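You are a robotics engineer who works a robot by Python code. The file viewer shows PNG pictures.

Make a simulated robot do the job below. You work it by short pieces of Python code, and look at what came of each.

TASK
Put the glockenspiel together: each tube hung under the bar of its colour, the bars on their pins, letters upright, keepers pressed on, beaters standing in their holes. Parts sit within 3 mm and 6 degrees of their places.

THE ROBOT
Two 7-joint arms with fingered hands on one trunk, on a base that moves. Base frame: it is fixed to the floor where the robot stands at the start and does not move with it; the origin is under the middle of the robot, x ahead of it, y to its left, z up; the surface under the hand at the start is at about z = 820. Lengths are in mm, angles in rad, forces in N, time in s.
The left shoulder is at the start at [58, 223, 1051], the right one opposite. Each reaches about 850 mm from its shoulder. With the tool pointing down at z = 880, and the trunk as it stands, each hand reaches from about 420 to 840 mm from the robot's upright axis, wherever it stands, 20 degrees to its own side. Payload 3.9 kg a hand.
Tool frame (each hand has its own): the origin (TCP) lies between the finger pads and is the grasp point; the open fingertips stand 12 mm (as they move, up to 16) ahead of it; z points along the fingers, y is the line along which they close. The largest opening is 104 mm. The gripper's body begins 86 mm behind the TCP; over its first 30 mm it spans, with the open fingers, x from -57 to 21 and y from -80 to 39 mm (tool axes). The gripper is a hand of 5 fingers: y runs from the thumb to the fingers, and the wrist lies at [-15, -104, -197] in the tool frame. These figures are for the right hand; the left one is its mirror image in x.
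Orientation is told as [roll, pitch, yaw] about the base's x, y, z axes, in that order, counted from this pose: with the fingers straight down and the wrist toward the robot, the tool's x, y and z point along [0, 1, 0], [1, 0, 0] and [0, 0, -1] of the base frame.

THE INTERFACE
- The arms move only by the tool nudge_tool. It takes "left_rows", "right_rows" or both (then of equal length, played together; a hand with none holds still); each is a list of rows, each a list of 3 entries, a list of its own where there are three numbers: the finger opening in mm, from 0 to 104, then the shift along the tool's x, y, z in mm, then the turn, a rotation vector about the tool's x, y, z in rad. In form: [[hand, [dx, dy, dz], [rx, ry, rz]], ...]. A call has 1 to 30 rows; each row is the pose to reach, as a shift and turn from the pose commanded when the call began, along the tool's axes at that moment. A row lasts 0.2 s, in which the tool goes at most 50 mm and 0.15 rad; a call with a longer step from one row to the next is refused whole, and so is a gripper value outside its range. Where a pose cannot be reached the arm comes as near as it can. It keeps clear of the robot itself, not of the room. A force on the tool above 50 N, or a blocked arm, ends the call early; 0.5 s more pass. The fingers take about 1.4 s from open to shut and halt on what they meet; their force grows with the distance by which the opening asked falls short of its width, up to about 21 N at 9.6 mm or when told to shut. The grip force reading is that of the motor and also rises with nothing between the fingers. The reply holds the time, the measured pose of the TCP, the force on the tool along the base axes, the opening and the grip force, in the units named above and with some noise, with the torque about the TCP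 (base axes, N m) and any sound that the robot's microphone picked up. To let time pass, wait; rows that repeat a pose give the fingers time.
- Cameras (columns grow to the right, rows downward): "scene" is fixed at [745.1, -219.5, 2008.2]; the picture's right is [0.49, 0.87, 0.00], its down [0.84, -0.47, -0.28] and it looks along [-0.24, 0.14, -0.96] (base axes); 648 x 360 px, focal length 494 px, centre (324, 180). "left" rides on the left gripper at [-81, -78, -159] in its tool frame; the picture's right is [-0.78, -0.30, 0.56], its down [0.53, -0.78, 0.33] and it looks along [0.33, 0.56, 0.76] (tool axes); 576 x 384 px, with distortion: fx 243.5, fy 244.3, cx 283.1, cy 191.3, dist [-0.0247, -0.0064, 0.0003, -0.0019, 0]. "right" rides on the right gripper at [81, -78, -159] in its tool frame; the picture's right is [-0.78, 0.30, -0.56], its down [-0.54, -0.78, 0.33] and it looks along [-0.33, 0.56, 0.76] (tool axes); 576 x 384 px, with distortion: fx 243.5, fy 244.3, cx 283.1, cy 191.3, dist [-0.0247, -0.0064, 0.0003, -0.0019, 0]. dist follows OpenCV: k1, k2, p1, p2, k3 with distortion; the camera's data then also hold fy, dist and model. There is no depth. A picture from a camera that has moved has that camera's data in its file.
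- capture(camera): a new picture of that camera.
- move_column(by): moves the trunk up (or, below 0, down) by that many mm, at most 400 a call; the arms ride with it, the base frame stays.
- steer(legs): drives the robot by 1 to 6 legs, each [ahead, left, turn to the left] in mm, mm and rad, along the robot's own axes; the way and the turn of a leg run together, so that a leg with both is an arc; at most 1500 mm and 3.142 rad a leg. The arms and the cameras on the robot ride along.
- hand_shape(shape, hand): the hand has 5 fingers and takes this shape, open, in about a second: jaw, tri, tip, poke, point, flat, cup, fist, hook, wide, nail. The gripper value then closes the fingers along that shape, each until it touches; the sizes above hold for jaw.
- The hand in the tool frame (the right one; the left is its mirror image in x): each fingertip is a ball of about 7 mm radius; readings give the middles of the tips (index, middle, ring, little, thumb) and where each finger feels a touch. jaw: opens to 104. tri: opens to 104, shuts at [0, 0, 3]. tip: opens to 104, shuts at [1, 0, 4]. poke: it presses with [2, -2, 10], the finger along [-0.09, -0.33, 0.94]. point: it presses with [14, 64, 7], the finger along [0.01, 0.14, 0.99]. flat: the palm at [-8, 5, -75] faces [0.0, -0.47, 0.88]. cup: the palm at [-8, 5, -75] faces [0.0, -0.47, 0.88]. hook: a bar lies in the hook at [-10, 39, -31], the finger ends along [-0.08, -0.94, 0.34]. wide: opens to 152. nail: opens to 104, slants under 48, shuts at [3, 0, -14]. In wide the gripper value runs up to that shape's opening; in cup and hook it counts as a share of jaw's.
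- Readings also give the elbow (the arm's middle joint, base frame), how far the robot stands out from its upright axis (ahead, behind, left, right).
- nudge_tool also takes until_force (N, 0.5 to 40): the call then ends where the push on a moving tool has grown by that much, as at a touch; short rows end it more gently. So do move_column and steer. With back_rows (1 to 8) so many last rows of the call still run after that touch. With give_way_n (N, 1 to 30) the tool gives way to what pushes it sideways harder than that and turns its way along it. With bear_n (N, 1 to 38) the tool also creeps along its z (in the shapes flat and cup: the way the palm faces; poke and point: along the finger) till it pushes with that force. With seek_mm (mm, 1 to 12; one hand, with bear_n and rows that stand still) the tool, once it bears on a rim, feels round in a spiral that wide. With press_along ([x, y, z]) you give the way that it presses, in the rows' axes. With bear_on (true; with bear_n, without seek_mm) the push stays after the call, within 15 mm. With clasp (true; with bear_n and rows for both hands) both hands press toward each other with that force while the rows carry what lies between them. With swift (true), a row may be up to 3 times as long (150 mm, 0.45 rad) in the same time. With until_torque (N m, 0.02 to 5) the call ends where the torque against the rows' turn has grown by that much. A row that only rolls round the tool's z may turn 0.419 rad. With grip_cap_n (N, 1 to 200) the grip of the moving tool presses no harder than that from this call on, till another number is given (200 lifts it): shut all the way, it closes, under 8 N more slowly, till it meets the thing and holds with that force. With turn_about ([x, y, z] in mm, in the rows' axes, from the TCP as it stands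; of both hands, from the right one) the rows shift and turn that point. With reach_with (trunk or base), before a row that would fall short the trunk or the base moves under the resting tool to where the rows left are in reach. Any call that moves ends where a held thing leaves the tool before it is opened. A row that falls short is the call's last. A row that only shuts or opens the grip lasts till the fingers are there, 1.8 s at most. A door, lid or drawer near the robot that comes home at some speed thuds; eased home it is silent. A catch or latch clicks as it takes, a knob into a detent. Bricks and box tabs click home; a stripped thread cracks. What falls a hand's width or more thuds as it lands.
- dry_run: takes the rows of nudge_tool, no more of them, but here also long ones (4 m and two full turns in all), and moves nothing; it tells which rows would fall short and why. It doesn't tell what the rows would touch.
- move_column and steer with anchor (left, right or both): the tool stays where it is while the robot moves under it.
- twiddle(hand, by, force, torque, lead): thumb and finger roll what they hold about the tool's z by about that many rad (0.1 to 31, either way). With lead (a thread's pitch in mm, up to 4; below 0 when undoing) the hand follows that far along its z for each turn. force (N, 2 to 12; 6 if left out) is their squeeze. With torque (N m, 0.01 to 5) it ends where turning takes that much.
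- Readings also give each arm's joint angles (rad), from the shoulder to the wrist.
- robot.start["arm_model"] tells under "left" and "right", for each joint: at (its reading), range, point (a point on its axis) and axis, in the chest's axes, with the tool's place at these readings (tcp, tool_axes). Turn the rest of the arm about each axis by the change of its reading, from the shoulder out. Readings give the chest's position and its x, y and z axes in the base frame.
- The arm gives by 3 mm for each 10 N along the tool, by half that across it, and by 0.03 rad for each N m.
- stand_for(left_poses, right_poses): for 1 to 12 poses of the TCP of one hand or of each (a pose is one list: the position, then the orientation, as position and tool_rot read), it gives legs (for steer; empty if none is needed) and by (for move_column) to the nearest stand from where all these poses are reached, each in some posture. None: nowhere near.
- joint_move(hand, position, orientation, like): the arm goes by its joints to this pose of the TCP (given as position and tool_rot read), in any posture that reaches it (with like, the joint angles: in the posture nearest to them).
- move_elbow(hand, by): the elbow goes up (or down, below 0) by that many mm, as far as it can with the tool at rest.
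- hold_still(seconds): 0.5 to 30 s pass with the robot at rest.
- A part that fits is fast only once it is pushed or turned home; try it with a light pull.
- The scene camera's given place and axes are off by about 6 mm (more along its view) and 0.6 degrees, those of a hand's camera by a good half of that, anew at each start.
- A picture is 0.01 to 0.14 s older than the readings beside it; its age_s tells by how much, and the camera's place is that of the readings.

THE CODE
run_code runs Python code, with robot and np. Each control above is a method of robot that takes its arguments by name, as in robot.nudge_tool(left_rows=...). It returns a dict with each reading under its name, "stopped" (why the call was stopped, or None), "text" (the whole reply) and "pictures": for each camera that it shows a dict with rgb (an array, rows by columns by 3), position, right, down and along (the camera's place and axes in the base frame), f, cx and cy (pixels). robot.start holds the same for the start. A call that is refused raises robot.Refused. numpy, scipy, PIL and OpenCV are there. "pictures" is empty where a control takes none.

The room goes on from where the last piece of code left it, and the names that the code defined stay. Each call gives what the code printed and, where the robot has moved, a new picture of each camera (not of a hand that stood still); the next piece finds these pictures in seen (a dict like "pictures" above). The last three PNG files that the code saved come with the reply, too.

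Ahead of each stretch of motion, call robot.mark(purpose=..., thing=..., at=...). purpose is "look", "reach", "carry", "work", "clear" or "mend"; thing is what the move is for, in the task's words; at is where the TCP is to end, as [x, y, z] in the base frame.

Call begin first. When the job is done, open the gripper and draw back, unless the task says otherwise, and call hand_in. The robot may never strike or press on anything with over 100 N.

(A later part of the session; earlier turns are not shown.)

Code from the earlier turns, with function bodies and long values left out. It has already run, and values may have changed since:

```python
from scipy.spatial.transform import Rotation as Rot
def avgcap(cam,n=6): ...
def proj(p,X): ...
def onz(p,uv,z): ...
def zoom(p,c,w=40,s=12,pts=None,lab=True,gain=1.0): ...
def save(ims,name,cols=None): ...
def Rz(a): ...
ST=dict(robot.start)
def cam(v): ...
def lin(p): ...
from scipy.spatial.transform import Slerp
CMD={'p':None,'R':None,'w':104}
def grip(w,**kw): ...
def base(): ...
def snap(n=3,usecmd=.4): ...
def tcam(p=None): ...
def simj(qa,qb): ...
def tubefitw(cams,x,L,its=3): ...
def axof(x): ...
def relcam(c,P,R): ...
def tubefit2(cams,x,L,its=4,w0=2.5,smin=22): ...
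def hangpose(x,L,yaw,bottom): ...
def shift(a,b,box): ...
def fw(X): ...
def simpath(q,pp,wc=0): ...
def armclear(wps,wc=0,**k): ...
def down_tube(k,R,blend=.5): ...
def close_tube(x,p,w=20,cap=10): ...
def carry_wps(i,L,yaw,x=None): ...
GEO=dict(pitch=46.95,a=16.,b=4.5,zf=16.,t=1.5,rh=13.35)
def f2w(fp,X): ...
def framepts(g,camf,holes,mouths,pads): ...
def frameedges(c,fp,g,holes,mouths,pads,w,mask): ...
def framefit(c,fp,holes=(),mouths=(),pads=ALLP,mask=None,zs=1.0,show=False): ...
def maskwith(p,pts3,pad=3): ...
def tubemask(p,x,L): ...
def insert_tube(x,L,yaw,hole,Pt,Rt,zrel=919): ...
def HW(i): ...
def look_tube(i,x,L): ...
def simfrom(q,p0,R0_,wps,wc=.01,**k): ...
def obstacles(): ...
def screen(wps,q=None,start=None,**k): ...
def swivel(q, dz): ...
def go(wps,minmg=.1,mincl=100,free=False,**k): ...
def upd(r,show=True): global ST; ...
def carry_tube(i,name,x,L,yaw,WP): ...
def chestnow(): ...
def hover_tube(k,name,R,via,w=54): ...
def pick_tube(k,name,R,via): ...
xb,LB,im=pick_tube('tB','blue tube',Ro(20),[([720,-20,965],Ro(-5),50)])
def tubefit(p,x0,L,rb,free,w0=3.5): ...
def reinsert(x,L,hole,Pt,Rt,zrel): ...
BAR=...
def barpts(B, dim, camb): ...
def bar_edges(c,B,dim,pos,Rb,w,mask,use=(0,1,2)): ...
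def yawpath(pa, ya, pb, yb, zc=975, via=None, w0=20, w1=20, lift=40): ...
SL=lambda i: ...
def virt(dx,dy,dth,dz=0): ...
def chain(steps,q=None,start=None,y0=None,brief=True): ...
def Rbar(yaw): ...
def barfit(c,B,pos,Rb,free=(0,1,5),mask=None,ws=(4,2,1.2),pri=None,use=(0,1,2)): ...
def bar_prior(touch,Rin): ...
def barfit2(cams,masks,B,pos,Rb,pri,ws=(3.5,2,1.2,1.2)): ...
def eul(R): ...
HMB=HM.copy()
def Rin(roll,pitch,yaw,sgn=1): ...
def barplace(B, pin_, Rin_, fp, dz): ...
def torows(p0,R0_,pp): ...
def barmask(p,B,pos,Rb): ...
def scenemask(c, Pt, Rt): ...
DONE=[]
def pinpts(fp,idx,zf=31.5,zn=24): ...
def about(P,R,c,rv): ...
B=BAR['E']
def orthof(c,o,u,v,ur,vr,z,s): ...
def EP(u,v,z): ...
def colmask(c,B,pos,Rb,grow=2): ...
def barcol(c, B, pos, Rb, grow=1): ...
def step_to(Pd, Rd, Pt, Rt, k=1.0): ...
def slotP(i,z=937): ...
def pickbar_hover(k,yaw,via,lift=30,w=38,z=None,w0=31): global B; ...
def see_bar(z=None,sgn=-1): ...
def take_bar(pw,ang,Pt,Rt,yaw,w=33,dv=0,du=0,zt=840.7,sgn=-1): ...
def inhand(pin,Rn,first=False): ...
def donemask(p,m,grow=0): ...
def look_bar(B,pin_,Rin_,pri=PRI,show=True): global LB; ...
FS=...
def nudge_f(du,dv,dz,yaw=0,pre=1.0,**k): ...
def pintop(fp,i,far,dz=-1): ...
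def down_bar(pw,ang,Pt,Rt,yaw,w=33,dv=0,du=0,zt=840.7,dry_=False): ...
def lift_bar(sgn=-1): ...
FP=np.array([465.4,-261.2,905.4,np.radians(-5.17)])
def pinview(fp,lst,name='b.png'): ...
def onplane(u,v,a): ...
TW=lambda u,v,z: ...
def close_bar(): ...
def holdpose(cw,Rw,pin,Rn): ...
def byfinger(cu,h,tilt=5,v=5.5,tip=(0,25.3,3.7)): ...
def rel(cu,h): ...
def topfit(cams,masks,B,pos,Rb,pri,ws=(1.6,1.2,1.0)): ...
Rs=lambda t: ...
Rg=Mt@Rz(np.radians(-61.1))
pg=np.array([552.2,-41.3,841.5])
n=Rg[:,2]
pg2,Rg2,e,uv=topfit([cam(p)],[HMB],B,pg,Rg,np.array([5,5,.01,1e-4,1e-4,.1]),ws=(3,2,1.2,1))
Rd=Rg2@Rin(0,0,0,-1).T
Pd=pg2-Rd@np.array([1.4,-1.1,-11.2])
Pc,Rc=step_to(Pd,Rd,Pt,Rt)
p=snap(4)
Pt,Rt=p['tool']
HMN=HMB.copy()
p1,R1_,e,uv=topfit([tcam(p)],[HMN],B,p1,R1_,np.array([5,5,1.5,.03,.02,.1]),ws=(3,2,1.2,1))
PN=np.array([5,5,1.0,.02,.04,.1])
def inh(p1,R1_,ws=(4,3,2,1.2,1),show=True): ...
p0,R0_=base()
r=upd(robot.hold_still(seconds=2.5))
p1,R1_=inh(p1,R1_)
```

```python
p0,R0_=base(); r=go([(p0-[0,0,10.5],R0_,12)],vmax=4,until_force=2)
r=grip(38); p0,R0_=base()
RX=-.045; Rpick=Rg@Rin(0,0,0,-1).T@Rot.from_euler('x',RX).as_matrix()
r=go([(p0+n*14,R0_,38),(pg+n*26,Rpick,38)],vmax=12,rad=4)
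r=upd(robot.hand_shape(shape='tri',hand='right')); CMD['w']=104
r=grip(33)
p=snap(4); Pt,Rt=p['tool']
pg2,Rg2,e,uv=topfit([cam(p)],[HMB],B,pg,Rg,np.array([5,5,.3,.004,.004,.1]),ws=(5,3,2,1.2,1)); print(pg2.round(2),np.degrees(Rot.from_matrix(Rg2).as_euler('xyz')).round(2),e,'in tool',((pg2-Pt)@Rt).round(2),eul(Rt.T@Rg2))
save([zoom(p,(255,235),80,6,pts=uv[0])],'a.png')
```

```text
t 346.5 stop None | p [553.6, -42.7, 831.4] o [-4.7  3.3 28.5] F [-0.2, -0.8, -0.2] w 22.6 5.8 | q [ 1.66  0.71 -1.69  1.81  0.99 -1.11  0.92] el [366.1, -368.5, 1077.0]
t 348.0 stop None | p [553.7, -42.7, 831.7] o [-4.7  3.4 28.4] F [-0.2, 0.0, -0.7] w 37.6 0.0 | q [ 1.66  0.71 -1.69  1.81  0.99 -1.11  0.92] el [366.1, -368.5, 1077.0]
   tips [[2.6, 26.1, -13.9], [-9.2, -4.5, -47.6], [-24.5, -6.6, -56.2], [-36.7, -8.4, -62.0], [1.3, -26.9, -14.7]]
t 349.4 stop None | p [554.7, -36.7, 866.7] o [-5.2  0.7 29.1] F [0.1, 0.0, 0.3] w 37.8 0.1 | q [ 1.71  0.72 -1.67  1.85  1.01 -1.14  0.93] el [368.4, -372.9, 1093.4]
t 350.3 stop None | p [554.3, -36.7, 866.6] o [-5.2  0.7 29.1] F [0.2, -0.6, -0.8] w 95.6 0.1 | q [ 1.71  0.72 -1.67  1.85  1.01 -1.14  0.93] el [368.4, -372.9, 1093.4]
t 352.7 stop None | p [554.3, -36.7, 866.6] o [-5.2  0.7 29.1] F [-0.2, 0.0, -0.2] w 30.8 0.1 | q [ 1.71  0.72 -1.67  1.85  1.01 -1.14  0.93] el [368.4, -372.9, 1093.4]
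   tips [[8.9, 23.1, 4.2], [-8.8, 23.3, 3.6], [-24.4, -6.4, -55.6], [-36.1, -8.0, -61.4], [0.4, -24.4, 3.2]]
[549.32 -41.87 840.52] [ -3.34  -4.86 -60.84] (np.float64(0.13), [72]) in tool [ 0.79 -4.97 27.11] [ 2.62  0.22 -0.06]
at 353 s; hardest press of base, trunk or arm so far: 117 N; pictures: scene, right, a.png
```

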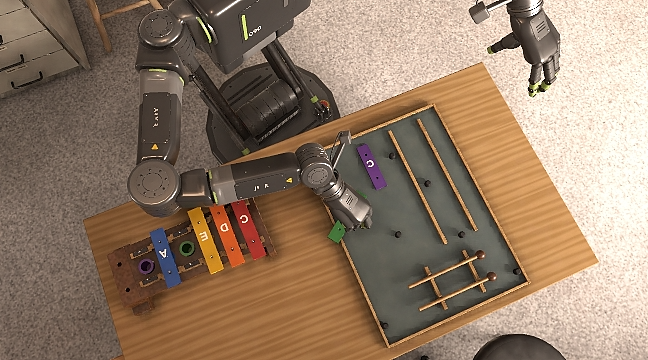

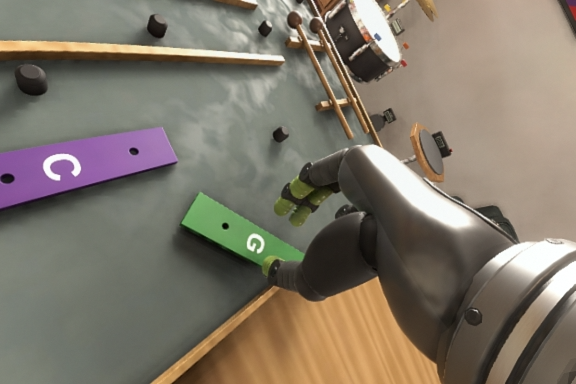

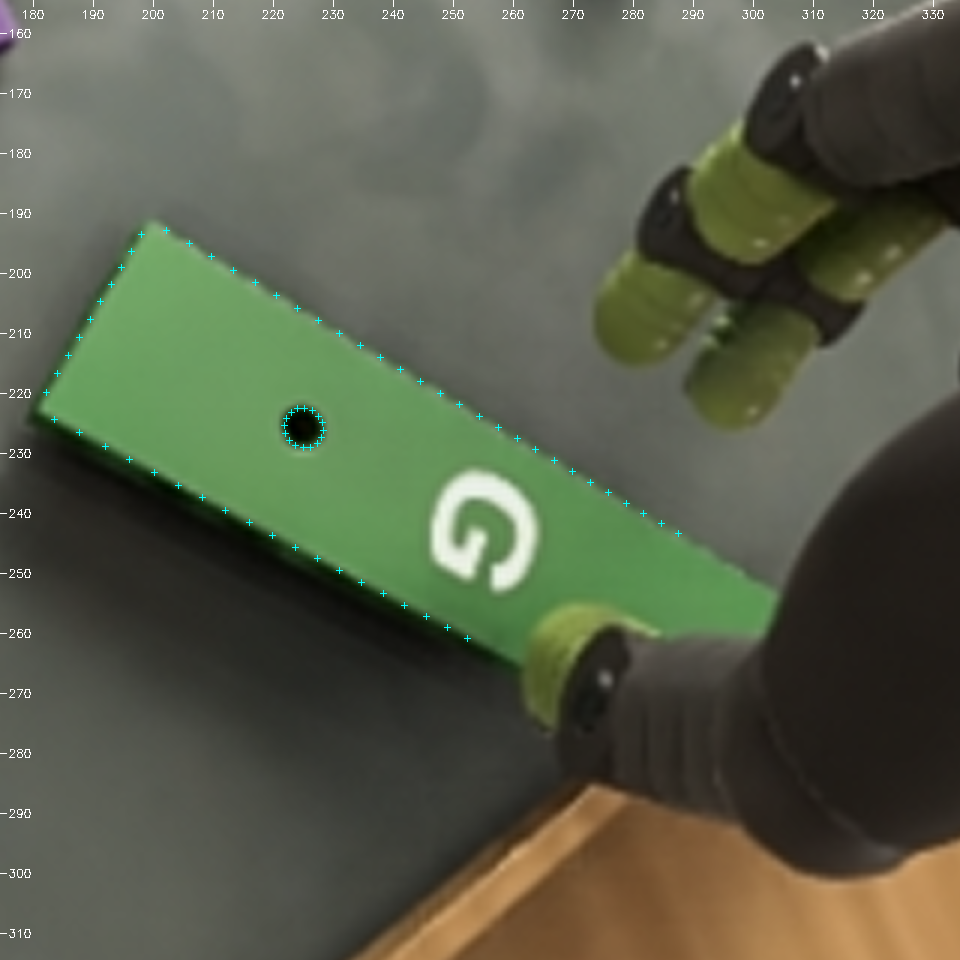

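```python
cw=pg2+[0,0,.6]; Rd=Rg2@Rin(0,0,0,-1).T@Rot.from_euler('x',RX).as_matrix(); Pd=cw-Rd@np.array([-1,-.3,7.2]); Pc,Rc=step_to(Pd,Rd,Pt,Rt)
r=go([(Pc+n*10,Rc,33),(Pc,Rc,33)],vmax=4,rad=2,until_force=2.5)
p1,R1_=inh(np.array([-1,-.3,7.2]),Rin(2.6,0,0,-1),show=False)
r=grip(15,grip_cap_n=8,bear_n=4); print(r.get('right_touch'))
p1,R1_=inh(p1,R1_)
```

```text
t 354.6 stop None | p [550.0, -40.8, 848.6] o [-5.2  0.7 29.1] F [0.8, -0.3, -0.4] w 33.2 0.1 | q [ 1.68  0.74 -1.68  1.87  0.96 -1.12  0.96] el [368.3, -376.1, 1081.4]
in hand [-0.36  1.53  9.92] [ 1.86  1.06 -0.34] (np.float64(0.07), [59]) touch [[-1.0, 11.8, -8.6], None, None, None, [-0.1, -17.9, -7.1]] tips [[8.9, 23.1, 4.2], [-0.5, -25.6, 2.4]]
t 356.1 stop None | p [549.6, -41.1, 849.1] o [-4.6  0.9 29.1] F [-0.3, 1.4, 3.5] w 17.9 7.0 | q [ 1.67  0.74 -1.68  1.86  0.97 -1.11  0.95] el [363.9, -376.7, 1082.1]
   tips [[9.2, 13.2, 3.8], [-8.6, 16.3, 4.2], [-24.8, -7.4, -61.4], [-36.0, -7.0, -67.2], [0.4, -15.1, 1.9]]
[[10.1, 13.0, 11.5], [-3.9, 13.3, 10.7], None, None, [-3.4, -15.4, 9.9]]
in hand [ 0.07 -0.6  10.6 ] [ 1.71  0.79 -1.96] (np.float64(0.07), [60]) touch [[10.1, 13.0, 11.5], [-3.9, 13.3, 10.7], None, None, [-3.4, -15.4, 9.9]] tips [[9.2, 13.2, 3.8], [0.4, -15.1, 1.9]]
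at 356 s; hardest press of base, trunk or arm so far: 117 N; pictures: scene, right, a.png
```

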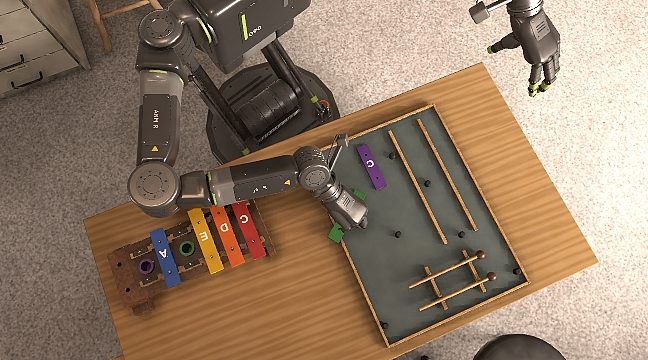

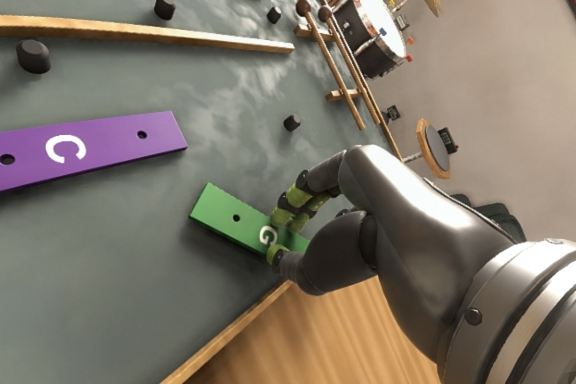

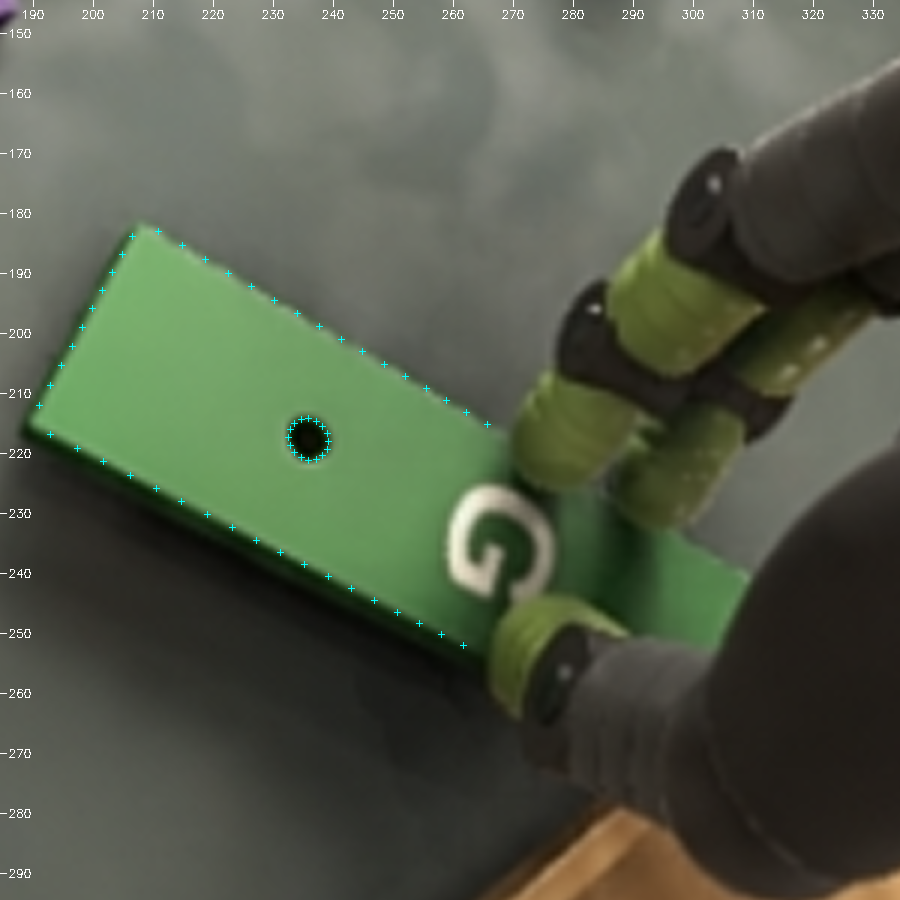

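```python
def inh2(p1,R1_):
    p=snap(4); a,b,e,uv=barfit2([tcam(p)],[HMB],B,np.r_[p1[:2],9.5],R1_,np.array([5,5,.5,.003,.025,.1])); print('colour fit',a.round(2),eul(b),e)
    a2,b2,e,uv=topfit([tcam(p)],[HMB],B,a,R1_,np.array([5,5,.5,.003,.025,.1])); print('top fit   ',a2.round(2),eul(b2),e,'touch',ST.get('right_touch'),'tips',np.array(ST['right_fingertips'])[[0,1,4]].tolist())
    return p,a,b
p,a,b=inh2(p1,Rin(1.7,.5,-2,-1)); Pa=p
p0,R0_=base(); r=go([(p0+n*5,R0_,15)],vmax=2)
r=go([(p0+[0,0,16],R0_,15)],vmax=5)
p,a,b=inh2(a,b); Pb=p
def holeuv(p,c0):
    im=lin(p).sum(2); x0,y0=int(c0[0]),int(c0[1]); w=im[y0-7:y0+8,x0-7:x0+8]; m=np.clip((np.median(w)*.6-w),0,None); ys,xs=np.mgrid[y0-7:y0+8,x0-7:x0+8]; return (np.array([(m*xs).sum(),(m*ys).sum()])/m.sum()).round(2)
print(holeuv(Pa,(236,218)),holeuv(Pb,(236,218)))
save([zoom(Pa,(275,232),40,10),zoom(Pb,(275,232),40,10)],'a.png')
```

```text
colour fit [0.49 0.36 9.39] [ 1.68  0.46 -3.94] (np.float64(0.1), [43])
top fit    [ 0.06 -0.78 10.14] [ 1.71  0.27 -1.77] (np.float64(0.05), [60]) touch [[10.1, 13.0, 11.5], [-3.9, 13.3, 10.7], None, None, [-3.4, -15.4, 9.9]] tips [[9.2, 13.2, 3.8], [-8.6, 16.3, 4.2], [0.4, -15.1, 1.9]]
t 357.3 stop None | p [549.6, -40.8, 851.8] o [-4.6  1.  29.1] F [-0.4, 0.0, 0.3] w 18.6 7.7 | q [ 1.68  0.74 -1.67  1.86  0.98 -1.12  0.94] el [367.0, -378.7, 1083.1]
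t 358.6 stop None | p [549.2, -40.6, 863.9] o [-4.6  1.  29.1] F [0.1, 0.0, 0.1] w 18.6 7.8 | q [ 1.7   0.74 -1.66  1.86  1.   -1.14  0.93] el [367.9, -374.4, 1091.7]
colour fit [ 0.19 -0.63  9.47] [ 1.72 -1.15 -3.3 ] (np.float64(0.14), [49])
top fit    [-0.19 -0.81 10.47] [ 1.67 -0.47 -2.5 ] (np.float64(0.09), [60]) touch [[11.7, 12.6, 11.5], [-4.0, 14.6, 10.7], None, None, [-5.1, -16.1, 10.2]] tips [[8.4, 12.8, 4.4], [-8.6, 16.3, 4.2], [0.4, -15.1, 1.9]]
[235.88 217.64] [236.02 218.2 ]
at 359 s; hardest press of base, trunk or arm so far: 117 N; pictures: scene, right, a.png
```

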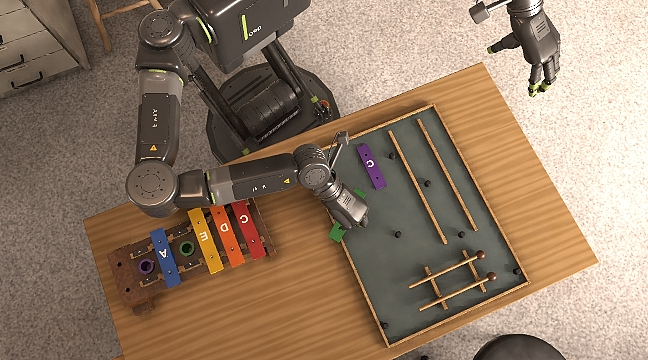

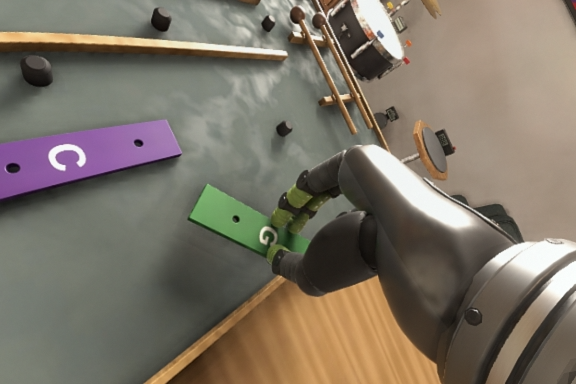

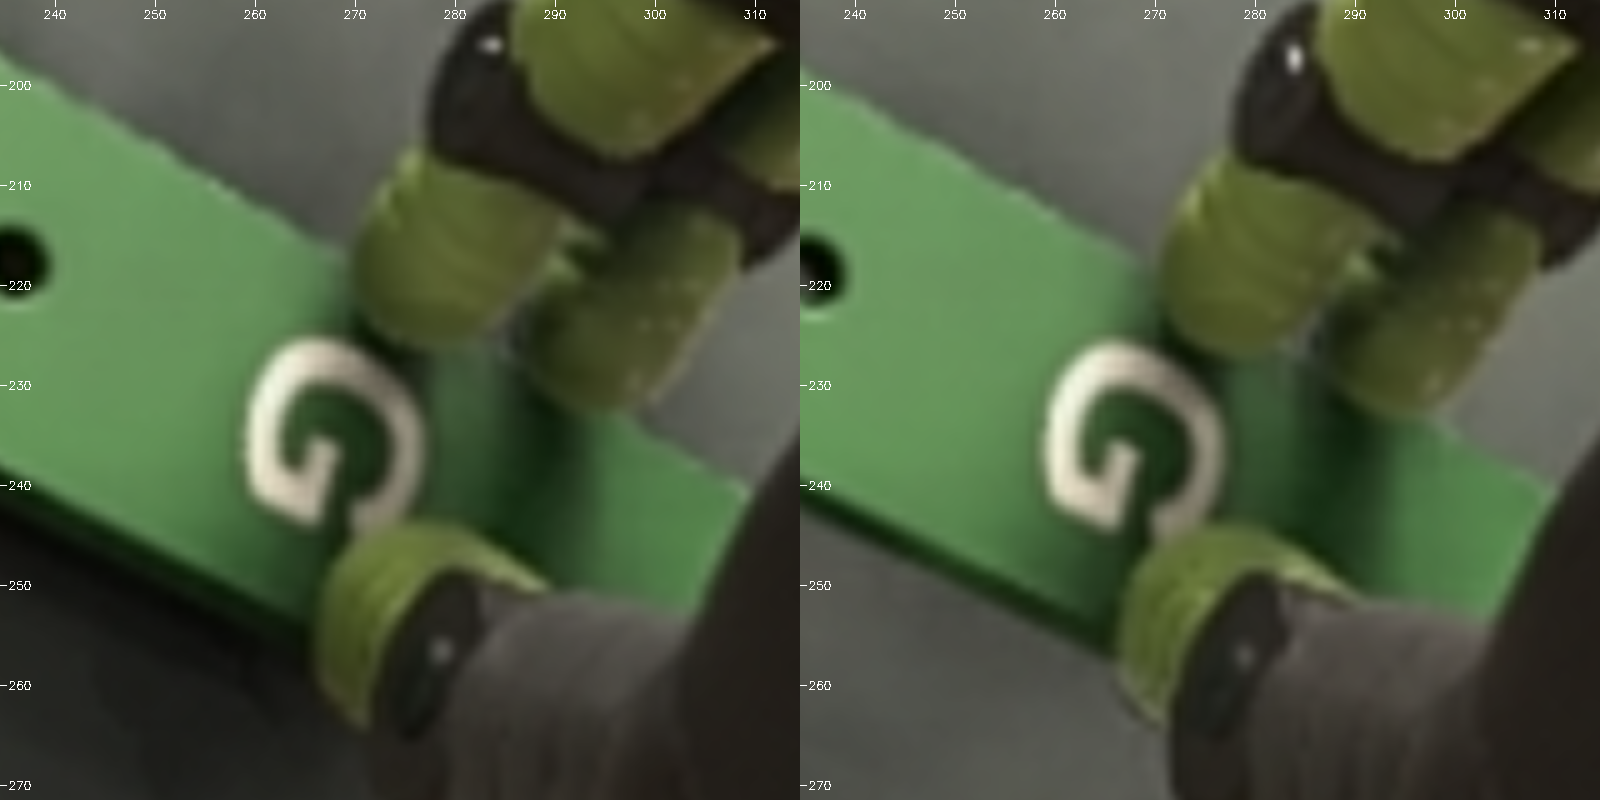

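```python
pin,Rn=np.array([0,-.7,9.8]),Rin(1.7,-.8,-3,-1)
Ph,Rh=barplace(B,pin,Rn,FP,23); p0,R0_=base(); sl=Slerp([0,1],Rot.from_matrix([R0_,Rh])); Rs=lambda t:sl(t).as_matrix()
robot.mark(purpose='carry',thing='green G bar',at=slotP(4).round().tolist())
wa=[(np.array([525,-130,874.]),Rs(.62),15)]; wb=[(np.array([508,-150,950.]),Rs(.85),15),(np.array([485,-230,968.]),Rh,15),(Ph+[0,6,10],Rh,15),(Ph,Rh,15)]
print(screen(wa),screen(wa+wb))
r=go(wa,vmax=12,wmax=.05,hold=1)
p,a,b=inh2(a,b); print(holeuv(p,(236,218)))
```

```text
{'elbow': 169, 'link': 141, 'mg': np.float64(0.62), 'j': 4, 'err': np.float64(0.0), 'q': array([ 1.68,  1.08, -1.61,  1.85,  1.62, -0.88, -0.15]), 'el': array([ 298., -465., 1087.])} {'elbow': 169, 'link': 145, 'mg': np.float64(0.45), 'j': 6, 'err': np.float64(0.0), 'q': array([ 1.75,  1.56, -1.44,  1.54,  2.21, -1.55, -1.2 ]), 'el': array([ 159., -541., 1094.])}
t 361.8 stop None | p [525.7, -129.2, 873.2] o [-1.1 -0.4 61.8] F [1.0, 0.2, 0.1] w 18.6 7.6 | q [ 1.67  1.08 -1.61  1.86  1.62 -0.87 -0.14] el [296.9, -466.1, 1087.2]
colour fit [ 0.7  -1.79  9.35] [ 1.65  2.76 -3.33] (np.float64(0.13), [48])
top fit    [-0.27 -1.04 10.11] [ 1.71 -0.97 -2.55] (np.float64(0.08), [60]) touch [[11.8, 12.8, 11.0], [-5.7, 13.8, 10.6], None, None, [-4.5, -16.1, 10.2]] tips [[8.4, 12.8, 4.4], [-8.6, 16.3, 4.2], [0.4, -15.1, 1.9]]
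[235.74 218.78]
at 362 s; hardest press of base, trunk or arm so far: 117 N; pictures: scene, right
```

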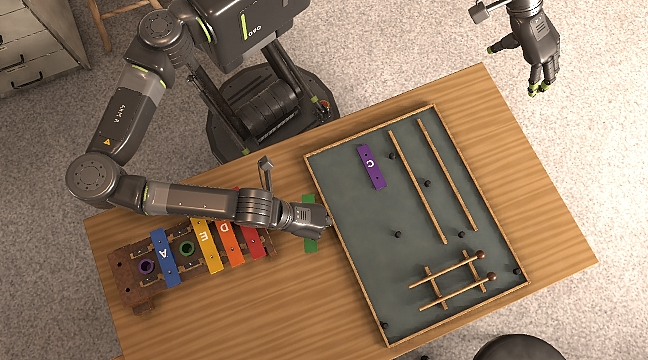

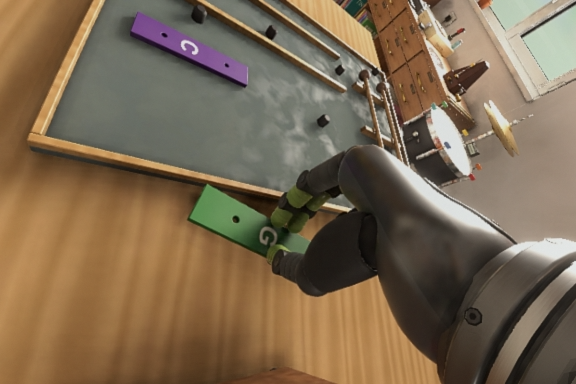

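```python
def look2(pin,Rn,PP=.025):
    p=snap(4,usecmd=.2); Pt,Rt=p['tool']; m=donemask(p,barmask(p,B,pin,Rn))
    free=[i for i in range(1,7) if i not in [BAR[k]['slot'] for k in DONE]]
    try: fp,e,im2=framefit(cam(p),FP,(),free,[(i,f) for i in free for f in (0,1)],mask=m,show=True,zs=.25); print('frame',fp[:3].round(2),np.degrees(fp[3]).round(2),e)
    except Exception as ex: fp=FP.copy(); print('no frame fit',ex)
    s=cam(avgcap('scene',6)); global LB; LB=dict(p=p,s=s)
    p1,R1_,e,uv=topfit([tcam(p)],[HMB],B,pin,Rn,np.array([5,5,.15,.01,PP,.1]),ws=(3,2,1.2,1)); print('top hand',p1.round(2),eul(R1_),e)
    ms=barcol(s,B,None,None,2)
    pw_,Rw_,e,uv2=topfit([s],[ms],B,Pt+Rt@p1,Rt@R1_,np.array([5,5,.01,1e-4,1e-4,.1]),ws=(2,1.5,1.2,1)); print('top scene',((pw_-Pt)@Rt).round(2),eul(Rt.T@Rw_),e)
    pc_,Rc_,e,_=barfit(s,B,Pt+Rt@p1,Rt@R1_,mask=ms,ws=(2.5,1.5,1.2,1.2))
    for f_,a,b_,t in ((fp,Pt+Rt@p1,Rt@R1_,'TOP HAND '),(FS,pw_,Rw_,'TOP SCENE'),(FS,pc_,Rc_,'COL SCENE')):
        Rf=Rz(f_[3]).T@b_; cf=(a-f_[:3])@Rz(f_[3])-[0,-GEO['pitch']*(B['slot']-1),GEO['zf']+5]; h=np.array([B['sp']/2,0,0])
        print(t,'far',(cf+Rf@h-h).round(2),'near',(cf-Rf@h+h).round(2),'rpy',np.degrees(Rot.from_matrix(Rf).as_euler('xyz')).round(2))
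    save([zoom(p,(250,240),90,4,pts=uv[0]),zoom(s,proj(s,Pt+Rt@p1)[0],45,8,pts=uv2[0] if len(uv2[0]) else None)],'a.png')
    return p1,R1_,fp,Pt,Rt
r=go(wb,vmax=17,wmax=.06,rad=22,hold=1); print(r.get('right_touch'))
pin,Rn,fp,Pt,Rt=look2(pin,Rn)
pinview(fp,((3,0),(5,0),(5,1),(6,0),(2,0)))
```

```text
t 367.3 stop None | p [454.5, -400.4, 958.8] o [ 0.6 -1.7 82.1] F [-0.1, 0.0, -1.4] w 18.6 8.1 | q [ 1.75  1.56 -1.42  1.53  2.2  -1.56 -1.2 ] el [162.2, -540.1, 1092.5]
[[11.5, 12.8, 11.2], [-7.9, 14.3, 10.2], None, None, [-6.1, -15.8, 9.5]]
frame [ 464.35 -261.83  905.39] -4.95 (np.float64(0.17), 32)
top hand [-0.35 -1.25  9.85] [ 1.94 -1.4  -2.91] (np.float64(0.08), [58])
top scene [ 0.84 -1.51  9.87] [ 1.96 -1.37 -3.68] (np.float64(0.33), [63])
TOP HAND  far [ 1.63 -0.86 23.24] near [ 1.64 -0.74 22.09] rpy [-0.21 -0.86 -0.09]
TOP SCENE far [ 0.12 -1.38 23.31] near [ 0.14 -2.66 22.17] rpy [-0.22 -0.86  0.96]
COL SCENE far [-0.32 -3.33 23.31] near [-0.31 -3.2  22.16] rpy [-0.21 -0.86 -0.1 ]
at 367 s; hardest press of base, trunk or arm so far: 117 N; pictures: scene, right, a.png, b.png
```

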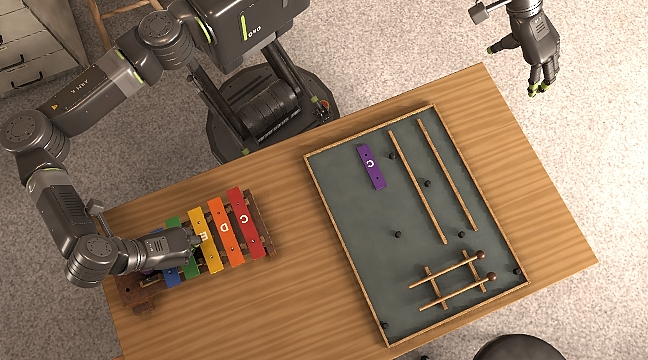

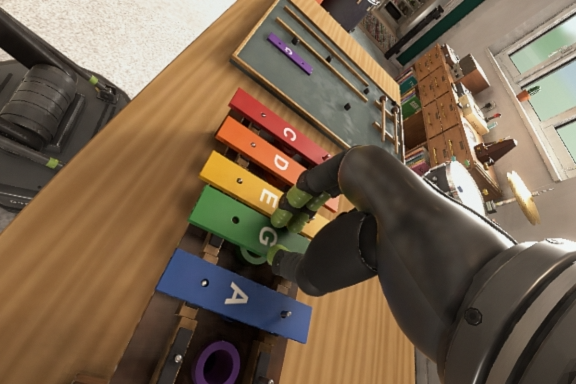

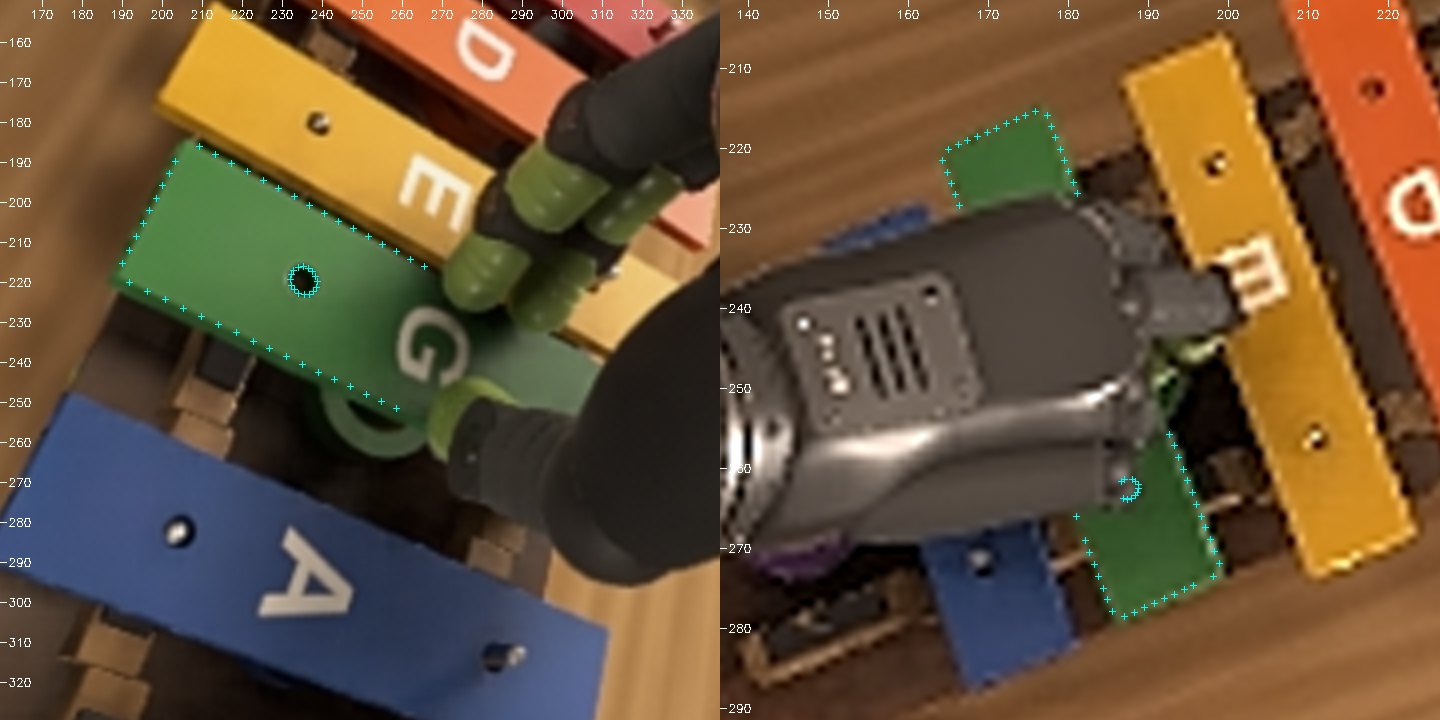

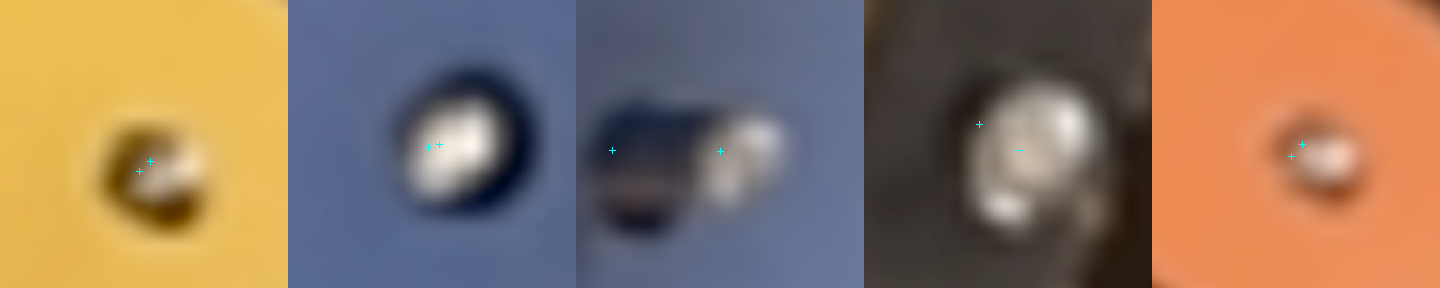

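```python
def holepose(fp,dn,df,du=0,dv=0,yaw=0):
    # near hole's lower mouth on the near pin's axis, dn over the felt; far one df
    pitch=-np.arcsin((df-dn)/B['sp']); Rw=Rz(fp[3]+np.radians(yaw))@Rot.from_euler('y',pitch).as_matrix()
    nb=f2w(fp,[-B['sp']/2+du,-GEO['pitch']*(B['slot']-1)+dv,GEO['zf']+dn])[0]
    return nb-Rw@np.array([-B['sp']/2,0,-5]),Rw
def pinfix(fp,lst):
    # shift of the frame that puts the model's near pin tops on the bright blobs
    p=LB['p']; c=cam(p); im=p['rgb'].astype(float).min(2); out=[]
    for i,far in lst:
        X=pintop(fp,i,far,-1.5); q=proj(c,X)[0]; x0,y0=int(round(q[0])),int(round(q[1])); w=im[y0-5:y0+6,x0-5:x0+6]; ys,xs=np.mgrid[y0-5:y0+6,x0-5:x0+6]
        th=np.median(w)+.35*(w.max()-np.median(w)); m=(w>th)*1.; u=np.array([(m*xs).sum(),(m*ys).sum()])/m.sum(); out.append(((onz(c,u,X[2])[0]-X)@Rz(fp[3]))[:2])
    print('pin offsets',np.round(out,2).tolist()); return np.array(out)
def holeoff(fp,pin,Rn,Pt,Rt):
    Rf=Rz(fp[3]).T@Rt@Rn; cf=(Pt+Rt@pin-fp[:3])@Rz(fp[3])-[0,-GEO['pitch']*(B['slot']-1),GEO['zf']]; h=B['sp']/2
    nb=cf+Rf@[-h,0,-5]+[h,0,0]; fb=cf+Rf@[h,0,-5]-[h,0,0]; print('lower mouths: near',nb.round(2),'far',fb.round(2)); return nb,fb
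def fixfp(fp,lst):
    d_=pinfix(fp,lst).mean(0); f=fp.copy(); f[:3]+=Rz(fp[3])@np.r_[d_,0]; return f
fq=fixfp(fp,((3,0),(5,0),(6,0))); holeoff(fq,pin,Rn,Pt,Rt)
cw,Rw=holepose(fq,11.5,23.5); Pd,Rd=holdpose(cw,Rw,pin,Rn); Pc,Rc=step_to(Pd,Rd,Pt,Rt); print(screen([(Pc,Rc,15)]))
r=go([(Pc,Rc,15)],vmax=3,wmax=.04,hold=1); print(r.get('right_touch'))
pin,Rn,fp,Pt,Rt=look2(pin,Rn); fq=fixfp(fp,((3,0),(5,0),(6,0))); nb,fb=holeoff(fq,pin,Rn,Pt,Rt)
```

```text
pin offsets [[1.51, 0.23], [0.45, -0.12], [0.34, 0.28]]
lower mouths: near [ 0.95 -0.89 22.09] far [ 0.94 -1.01 23.24]
{'elbow': 276, 'link': 211, 'mg': np.float64(0.51), 'j': 6, 'err': np.float64(0.0), 'q': array([ 1.74,  1.65, -1.43,  1.66,  2.19, -1.41, -1.26]), 'el': array([ 130., -550., 1089.])}
t 368.8 stop None | p [450.8, -398.4, 953.1] o [-7.5 -2.3 82.4] F [-0.1, 0.8, 0.0] w 18.6 7.9 | q [ 1.74  1.66 -1.43  1.66  2.19 -1.41 -1.27] el [128.2, -547.2, 1090.9]
[[11.6, 13.2, 11.6], [-7.1, 14.1, 11.3], None, None, [-6.5, -15.6, 10.5]]
frame [ 464.43 -261.74  905.4 ] -5.01 (np.float64(0.11), 22)
top hand [-0.23 -1.18  9.89] [ 1.85 -0.65 -3.3 ] (np.float64(0.1), [53])
top scene [-0.78 -0.64  9.9 ] [ 1.85 -0.66 -3.  ] (np.float64(0.34), [53])
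TOP HAND  far [-1.35  1.02 22.17] near [-0.55  0.57 11.17] rpy [ 0.08 -8.29  0.34]
TOP SCENE far [-1.16  0.55 22.36] near [-0.37  0.18 11.35] rpy [ 0.12 -8.29  0.27]
COL SCENE far [-1.81 -0.9  22.26] near [-0.56 -9.2  11.3 ] rpy [-0.75 -8.25  6.31]
pin offsets [[1.62, 1.22], [0.84, -0.06], [0.6, 0.03]]
lower mouths: near [-0.85  0.18 11.22] far [-1.65  0.63 22.22]
at 369 s; hardest press of base, trunk or arm so far: 117 N; pictures: scene, right, a.png
```

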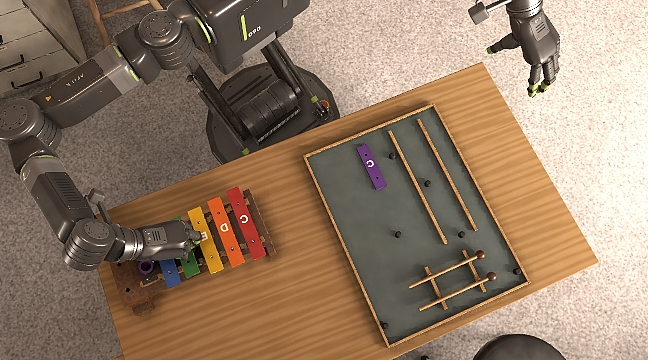

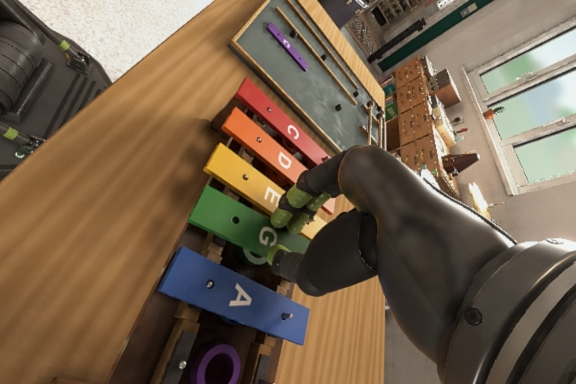

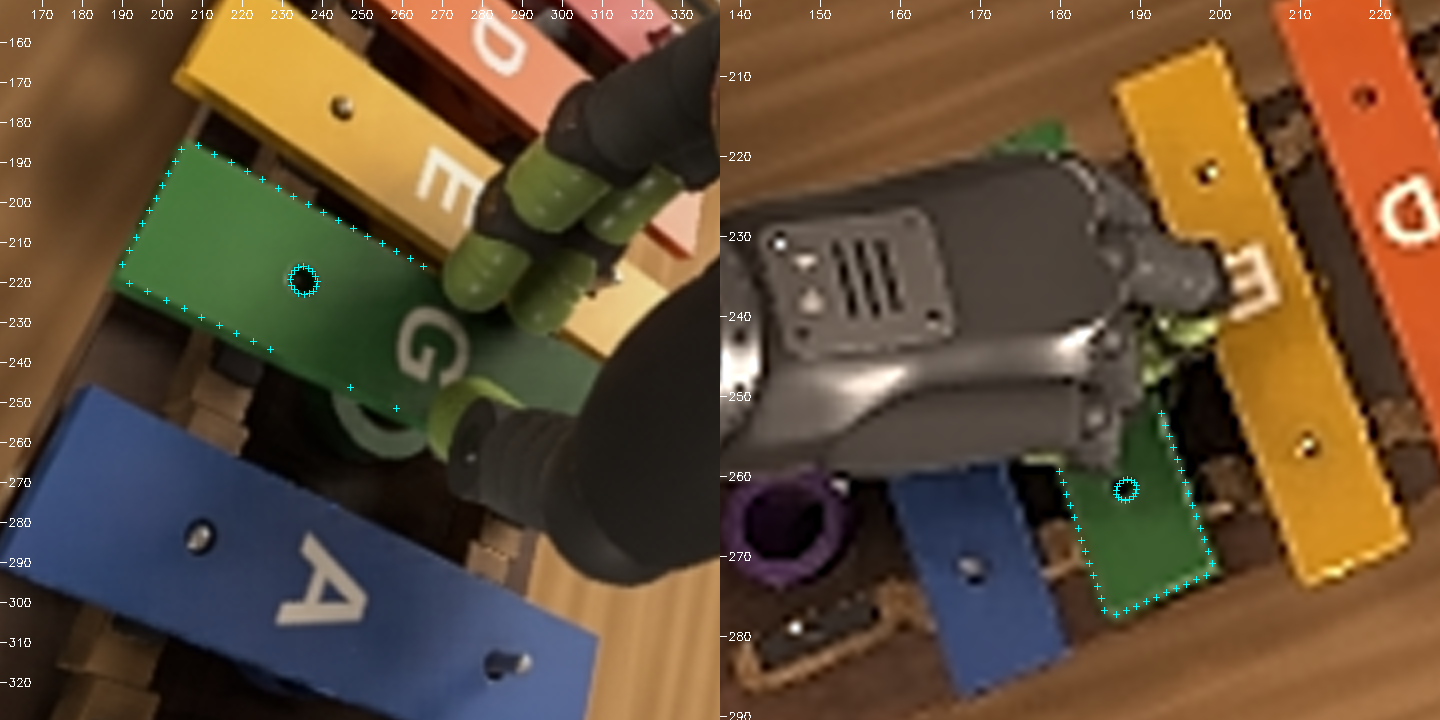

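```python
r=nudge_f(.1,-.3,-5,pre=1,until_force=3); print(r.get('right_touch'))
pin,Rn,fp,Pt,Rt=look2(pin,Rn,PP=.06); fq=fixfp(fp,((5,0),(6,0))); nb,fb=holeoff(fq,pin,Rn,Pt,Rt)
```

```text
t 369.8 stop None | p [452.3, -399.4, 946.2] o [-7.5 -2.4 82.3] F [-0.1, 0.9, -0.2] w 18.6 7.7 | q [ 1.73  1.66 -1.44  1.67  2.19 -1.4  -1.28] el [126.5, -549.2, 1089.0]
[[11.9, 13.2, 10.8], [-8.3, 13.4, 11.9], None, None, [-6.1, -15.9, 10.5]]
frame [ 464.42 -261.9   905.39] -4.92 (np.float64(0.13), 20)
top hand [-0.36 -1.32  9.92] [ 1.78 -0.54 -3.27] (np.float64(0.1), [53])
top scene [-0.34 -1.08  9.93] [ 1.78 -0.52 -3.84] (np.float64(0.33), [50])
TOP HAND  far [-0.61  0.58 16.51] near [0.17 0.31 5.66] rpy [ 0.2  -8.17  0.21]
TOP SCENE far [-0.76  0.33 16.61] near [ 0.03 -1.13  5.76] rpy [ 0.12 -8.17  1.11]
COL SCENE far [-1.91 -0.58 16.44] near [-0.71 -8.62  5.61] rpy [-0.59 -8.15  6.1 ]
pin offsets [[0.35, -0.24], [0.69, 0.13]]
lower mouths: near [0.36 0.38 5.71] far [-0.42  0.66 16.56]
at 370 s; hardest press of base, trunk or arm so far: 117 N; pictures: scene, right, a.png
```

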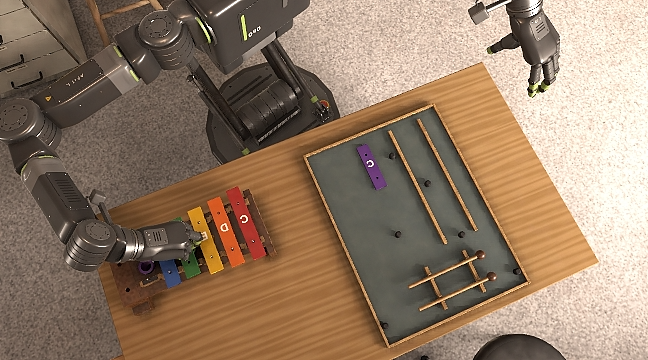

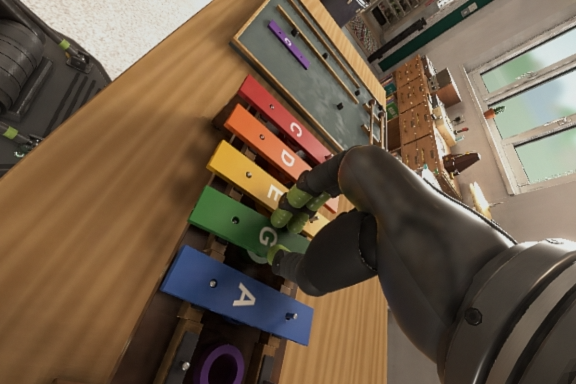

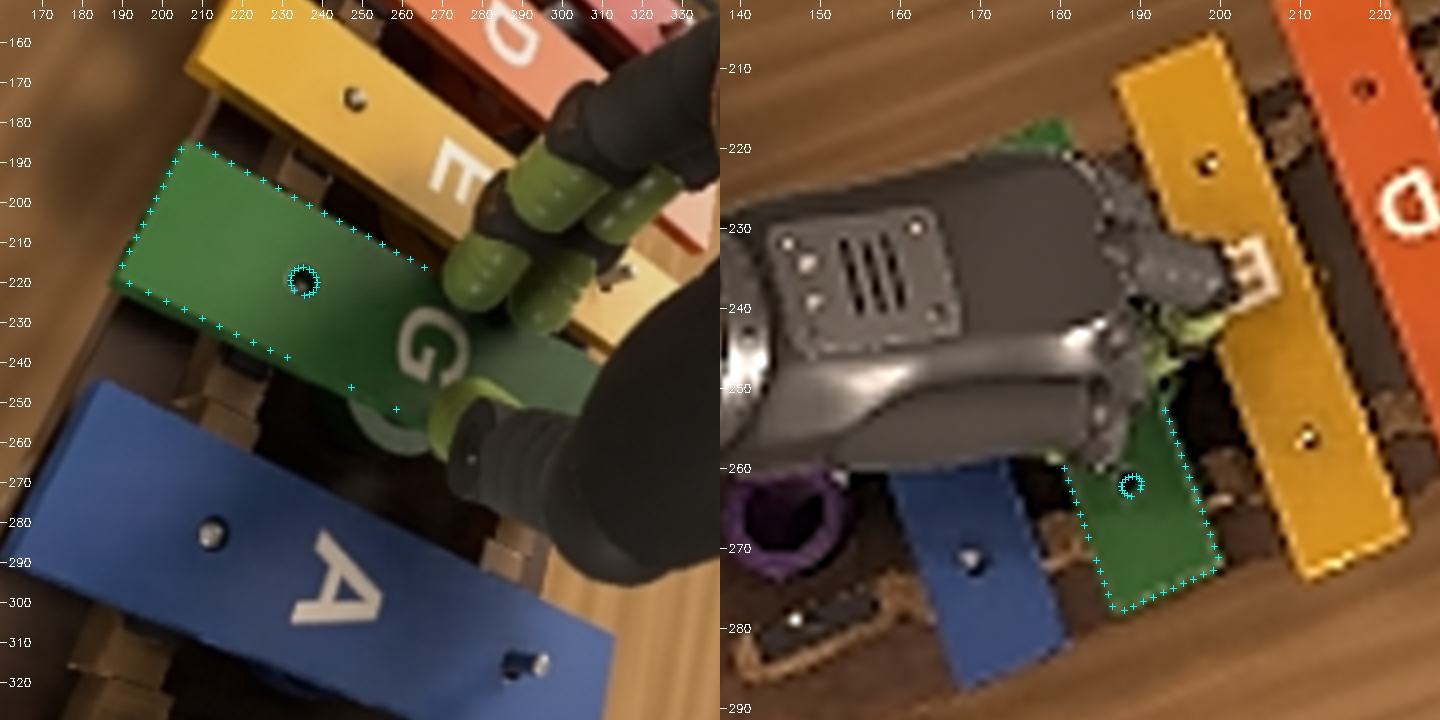

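```python
cw,Rw=holepose(fq,4.2,9.5,du=.2,dv=.15); Pd,Rd=holdpose(cw,Rw,pin,Rn); Pc,Rc=step_to(Pd,Rd,Pt,Rt)
r=go([(Pc,Rc,15)],vmax=1.5,wmax=.02,until_force=3); print(r.get('right_touch'))
pin,Rn,fp,Pt,Rt=look2(pin,Rn,PP=.06); fq=fixfp(fp,((5,0),(6,0))); nb,fb=holeoff(fq,pin,Rn,Pt,Rt)
```

```text
t 371.7 stop stopped in row 6 (right hand): the force on the tool changed by as much as was asked; the commanded pose now lies on the row's line, as far along as the tool got | p [452.4, -400.4, 945.7] o [-3.5 -2.1 82.3] F [2.4, -0.8, -0.1] w 18.9 8.3 | q [ 1.72  1.62 -1.43  1.62  2.2  -1.45 -1.25] el [140.5, -544.9, 1090.3]
[None, [-6.3, 14.9, 11.5], None, None, [-5.5, -14.9, 10.1]]
frame [ 465.52 -262.02  905.4 ] -5.21 (np.float64(0.11), 19)
top hand [-0.98 -0.47  9.99] [ 2.41 -8.19 -2.17] (np.float64(0.12), [51])
top scene [ 0.25  1.01 10.22] [ 2.53 -8.15 -3.02] (np.float64(0.27), [49])
TOP HAND  far [-1.19  0.66 16.44] near [0.45 1.69 0.75] rpy [ -0.41 -11.86  -0.79]
TOP SCENE far [-2.08  1.68 16.29] near [-0.46  1.54  0.6 ] rpy [ -0.59 -11.85   0.11]
COL SCENE far [ 0.55  1.34 16.84] near [2.19 0.32 1.17] rpy [ -0.73 -11.85   0.78]
pin offsets [[0.63, -0.31], [0.51, -0.27]]
lower mouths: near [0.91 1.93 0.86] far [-0.73  0.9  16.55]
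at 372 s; hardest press of base, trunk or arm so far: 117 N; pictures: scene, right, a.png
```

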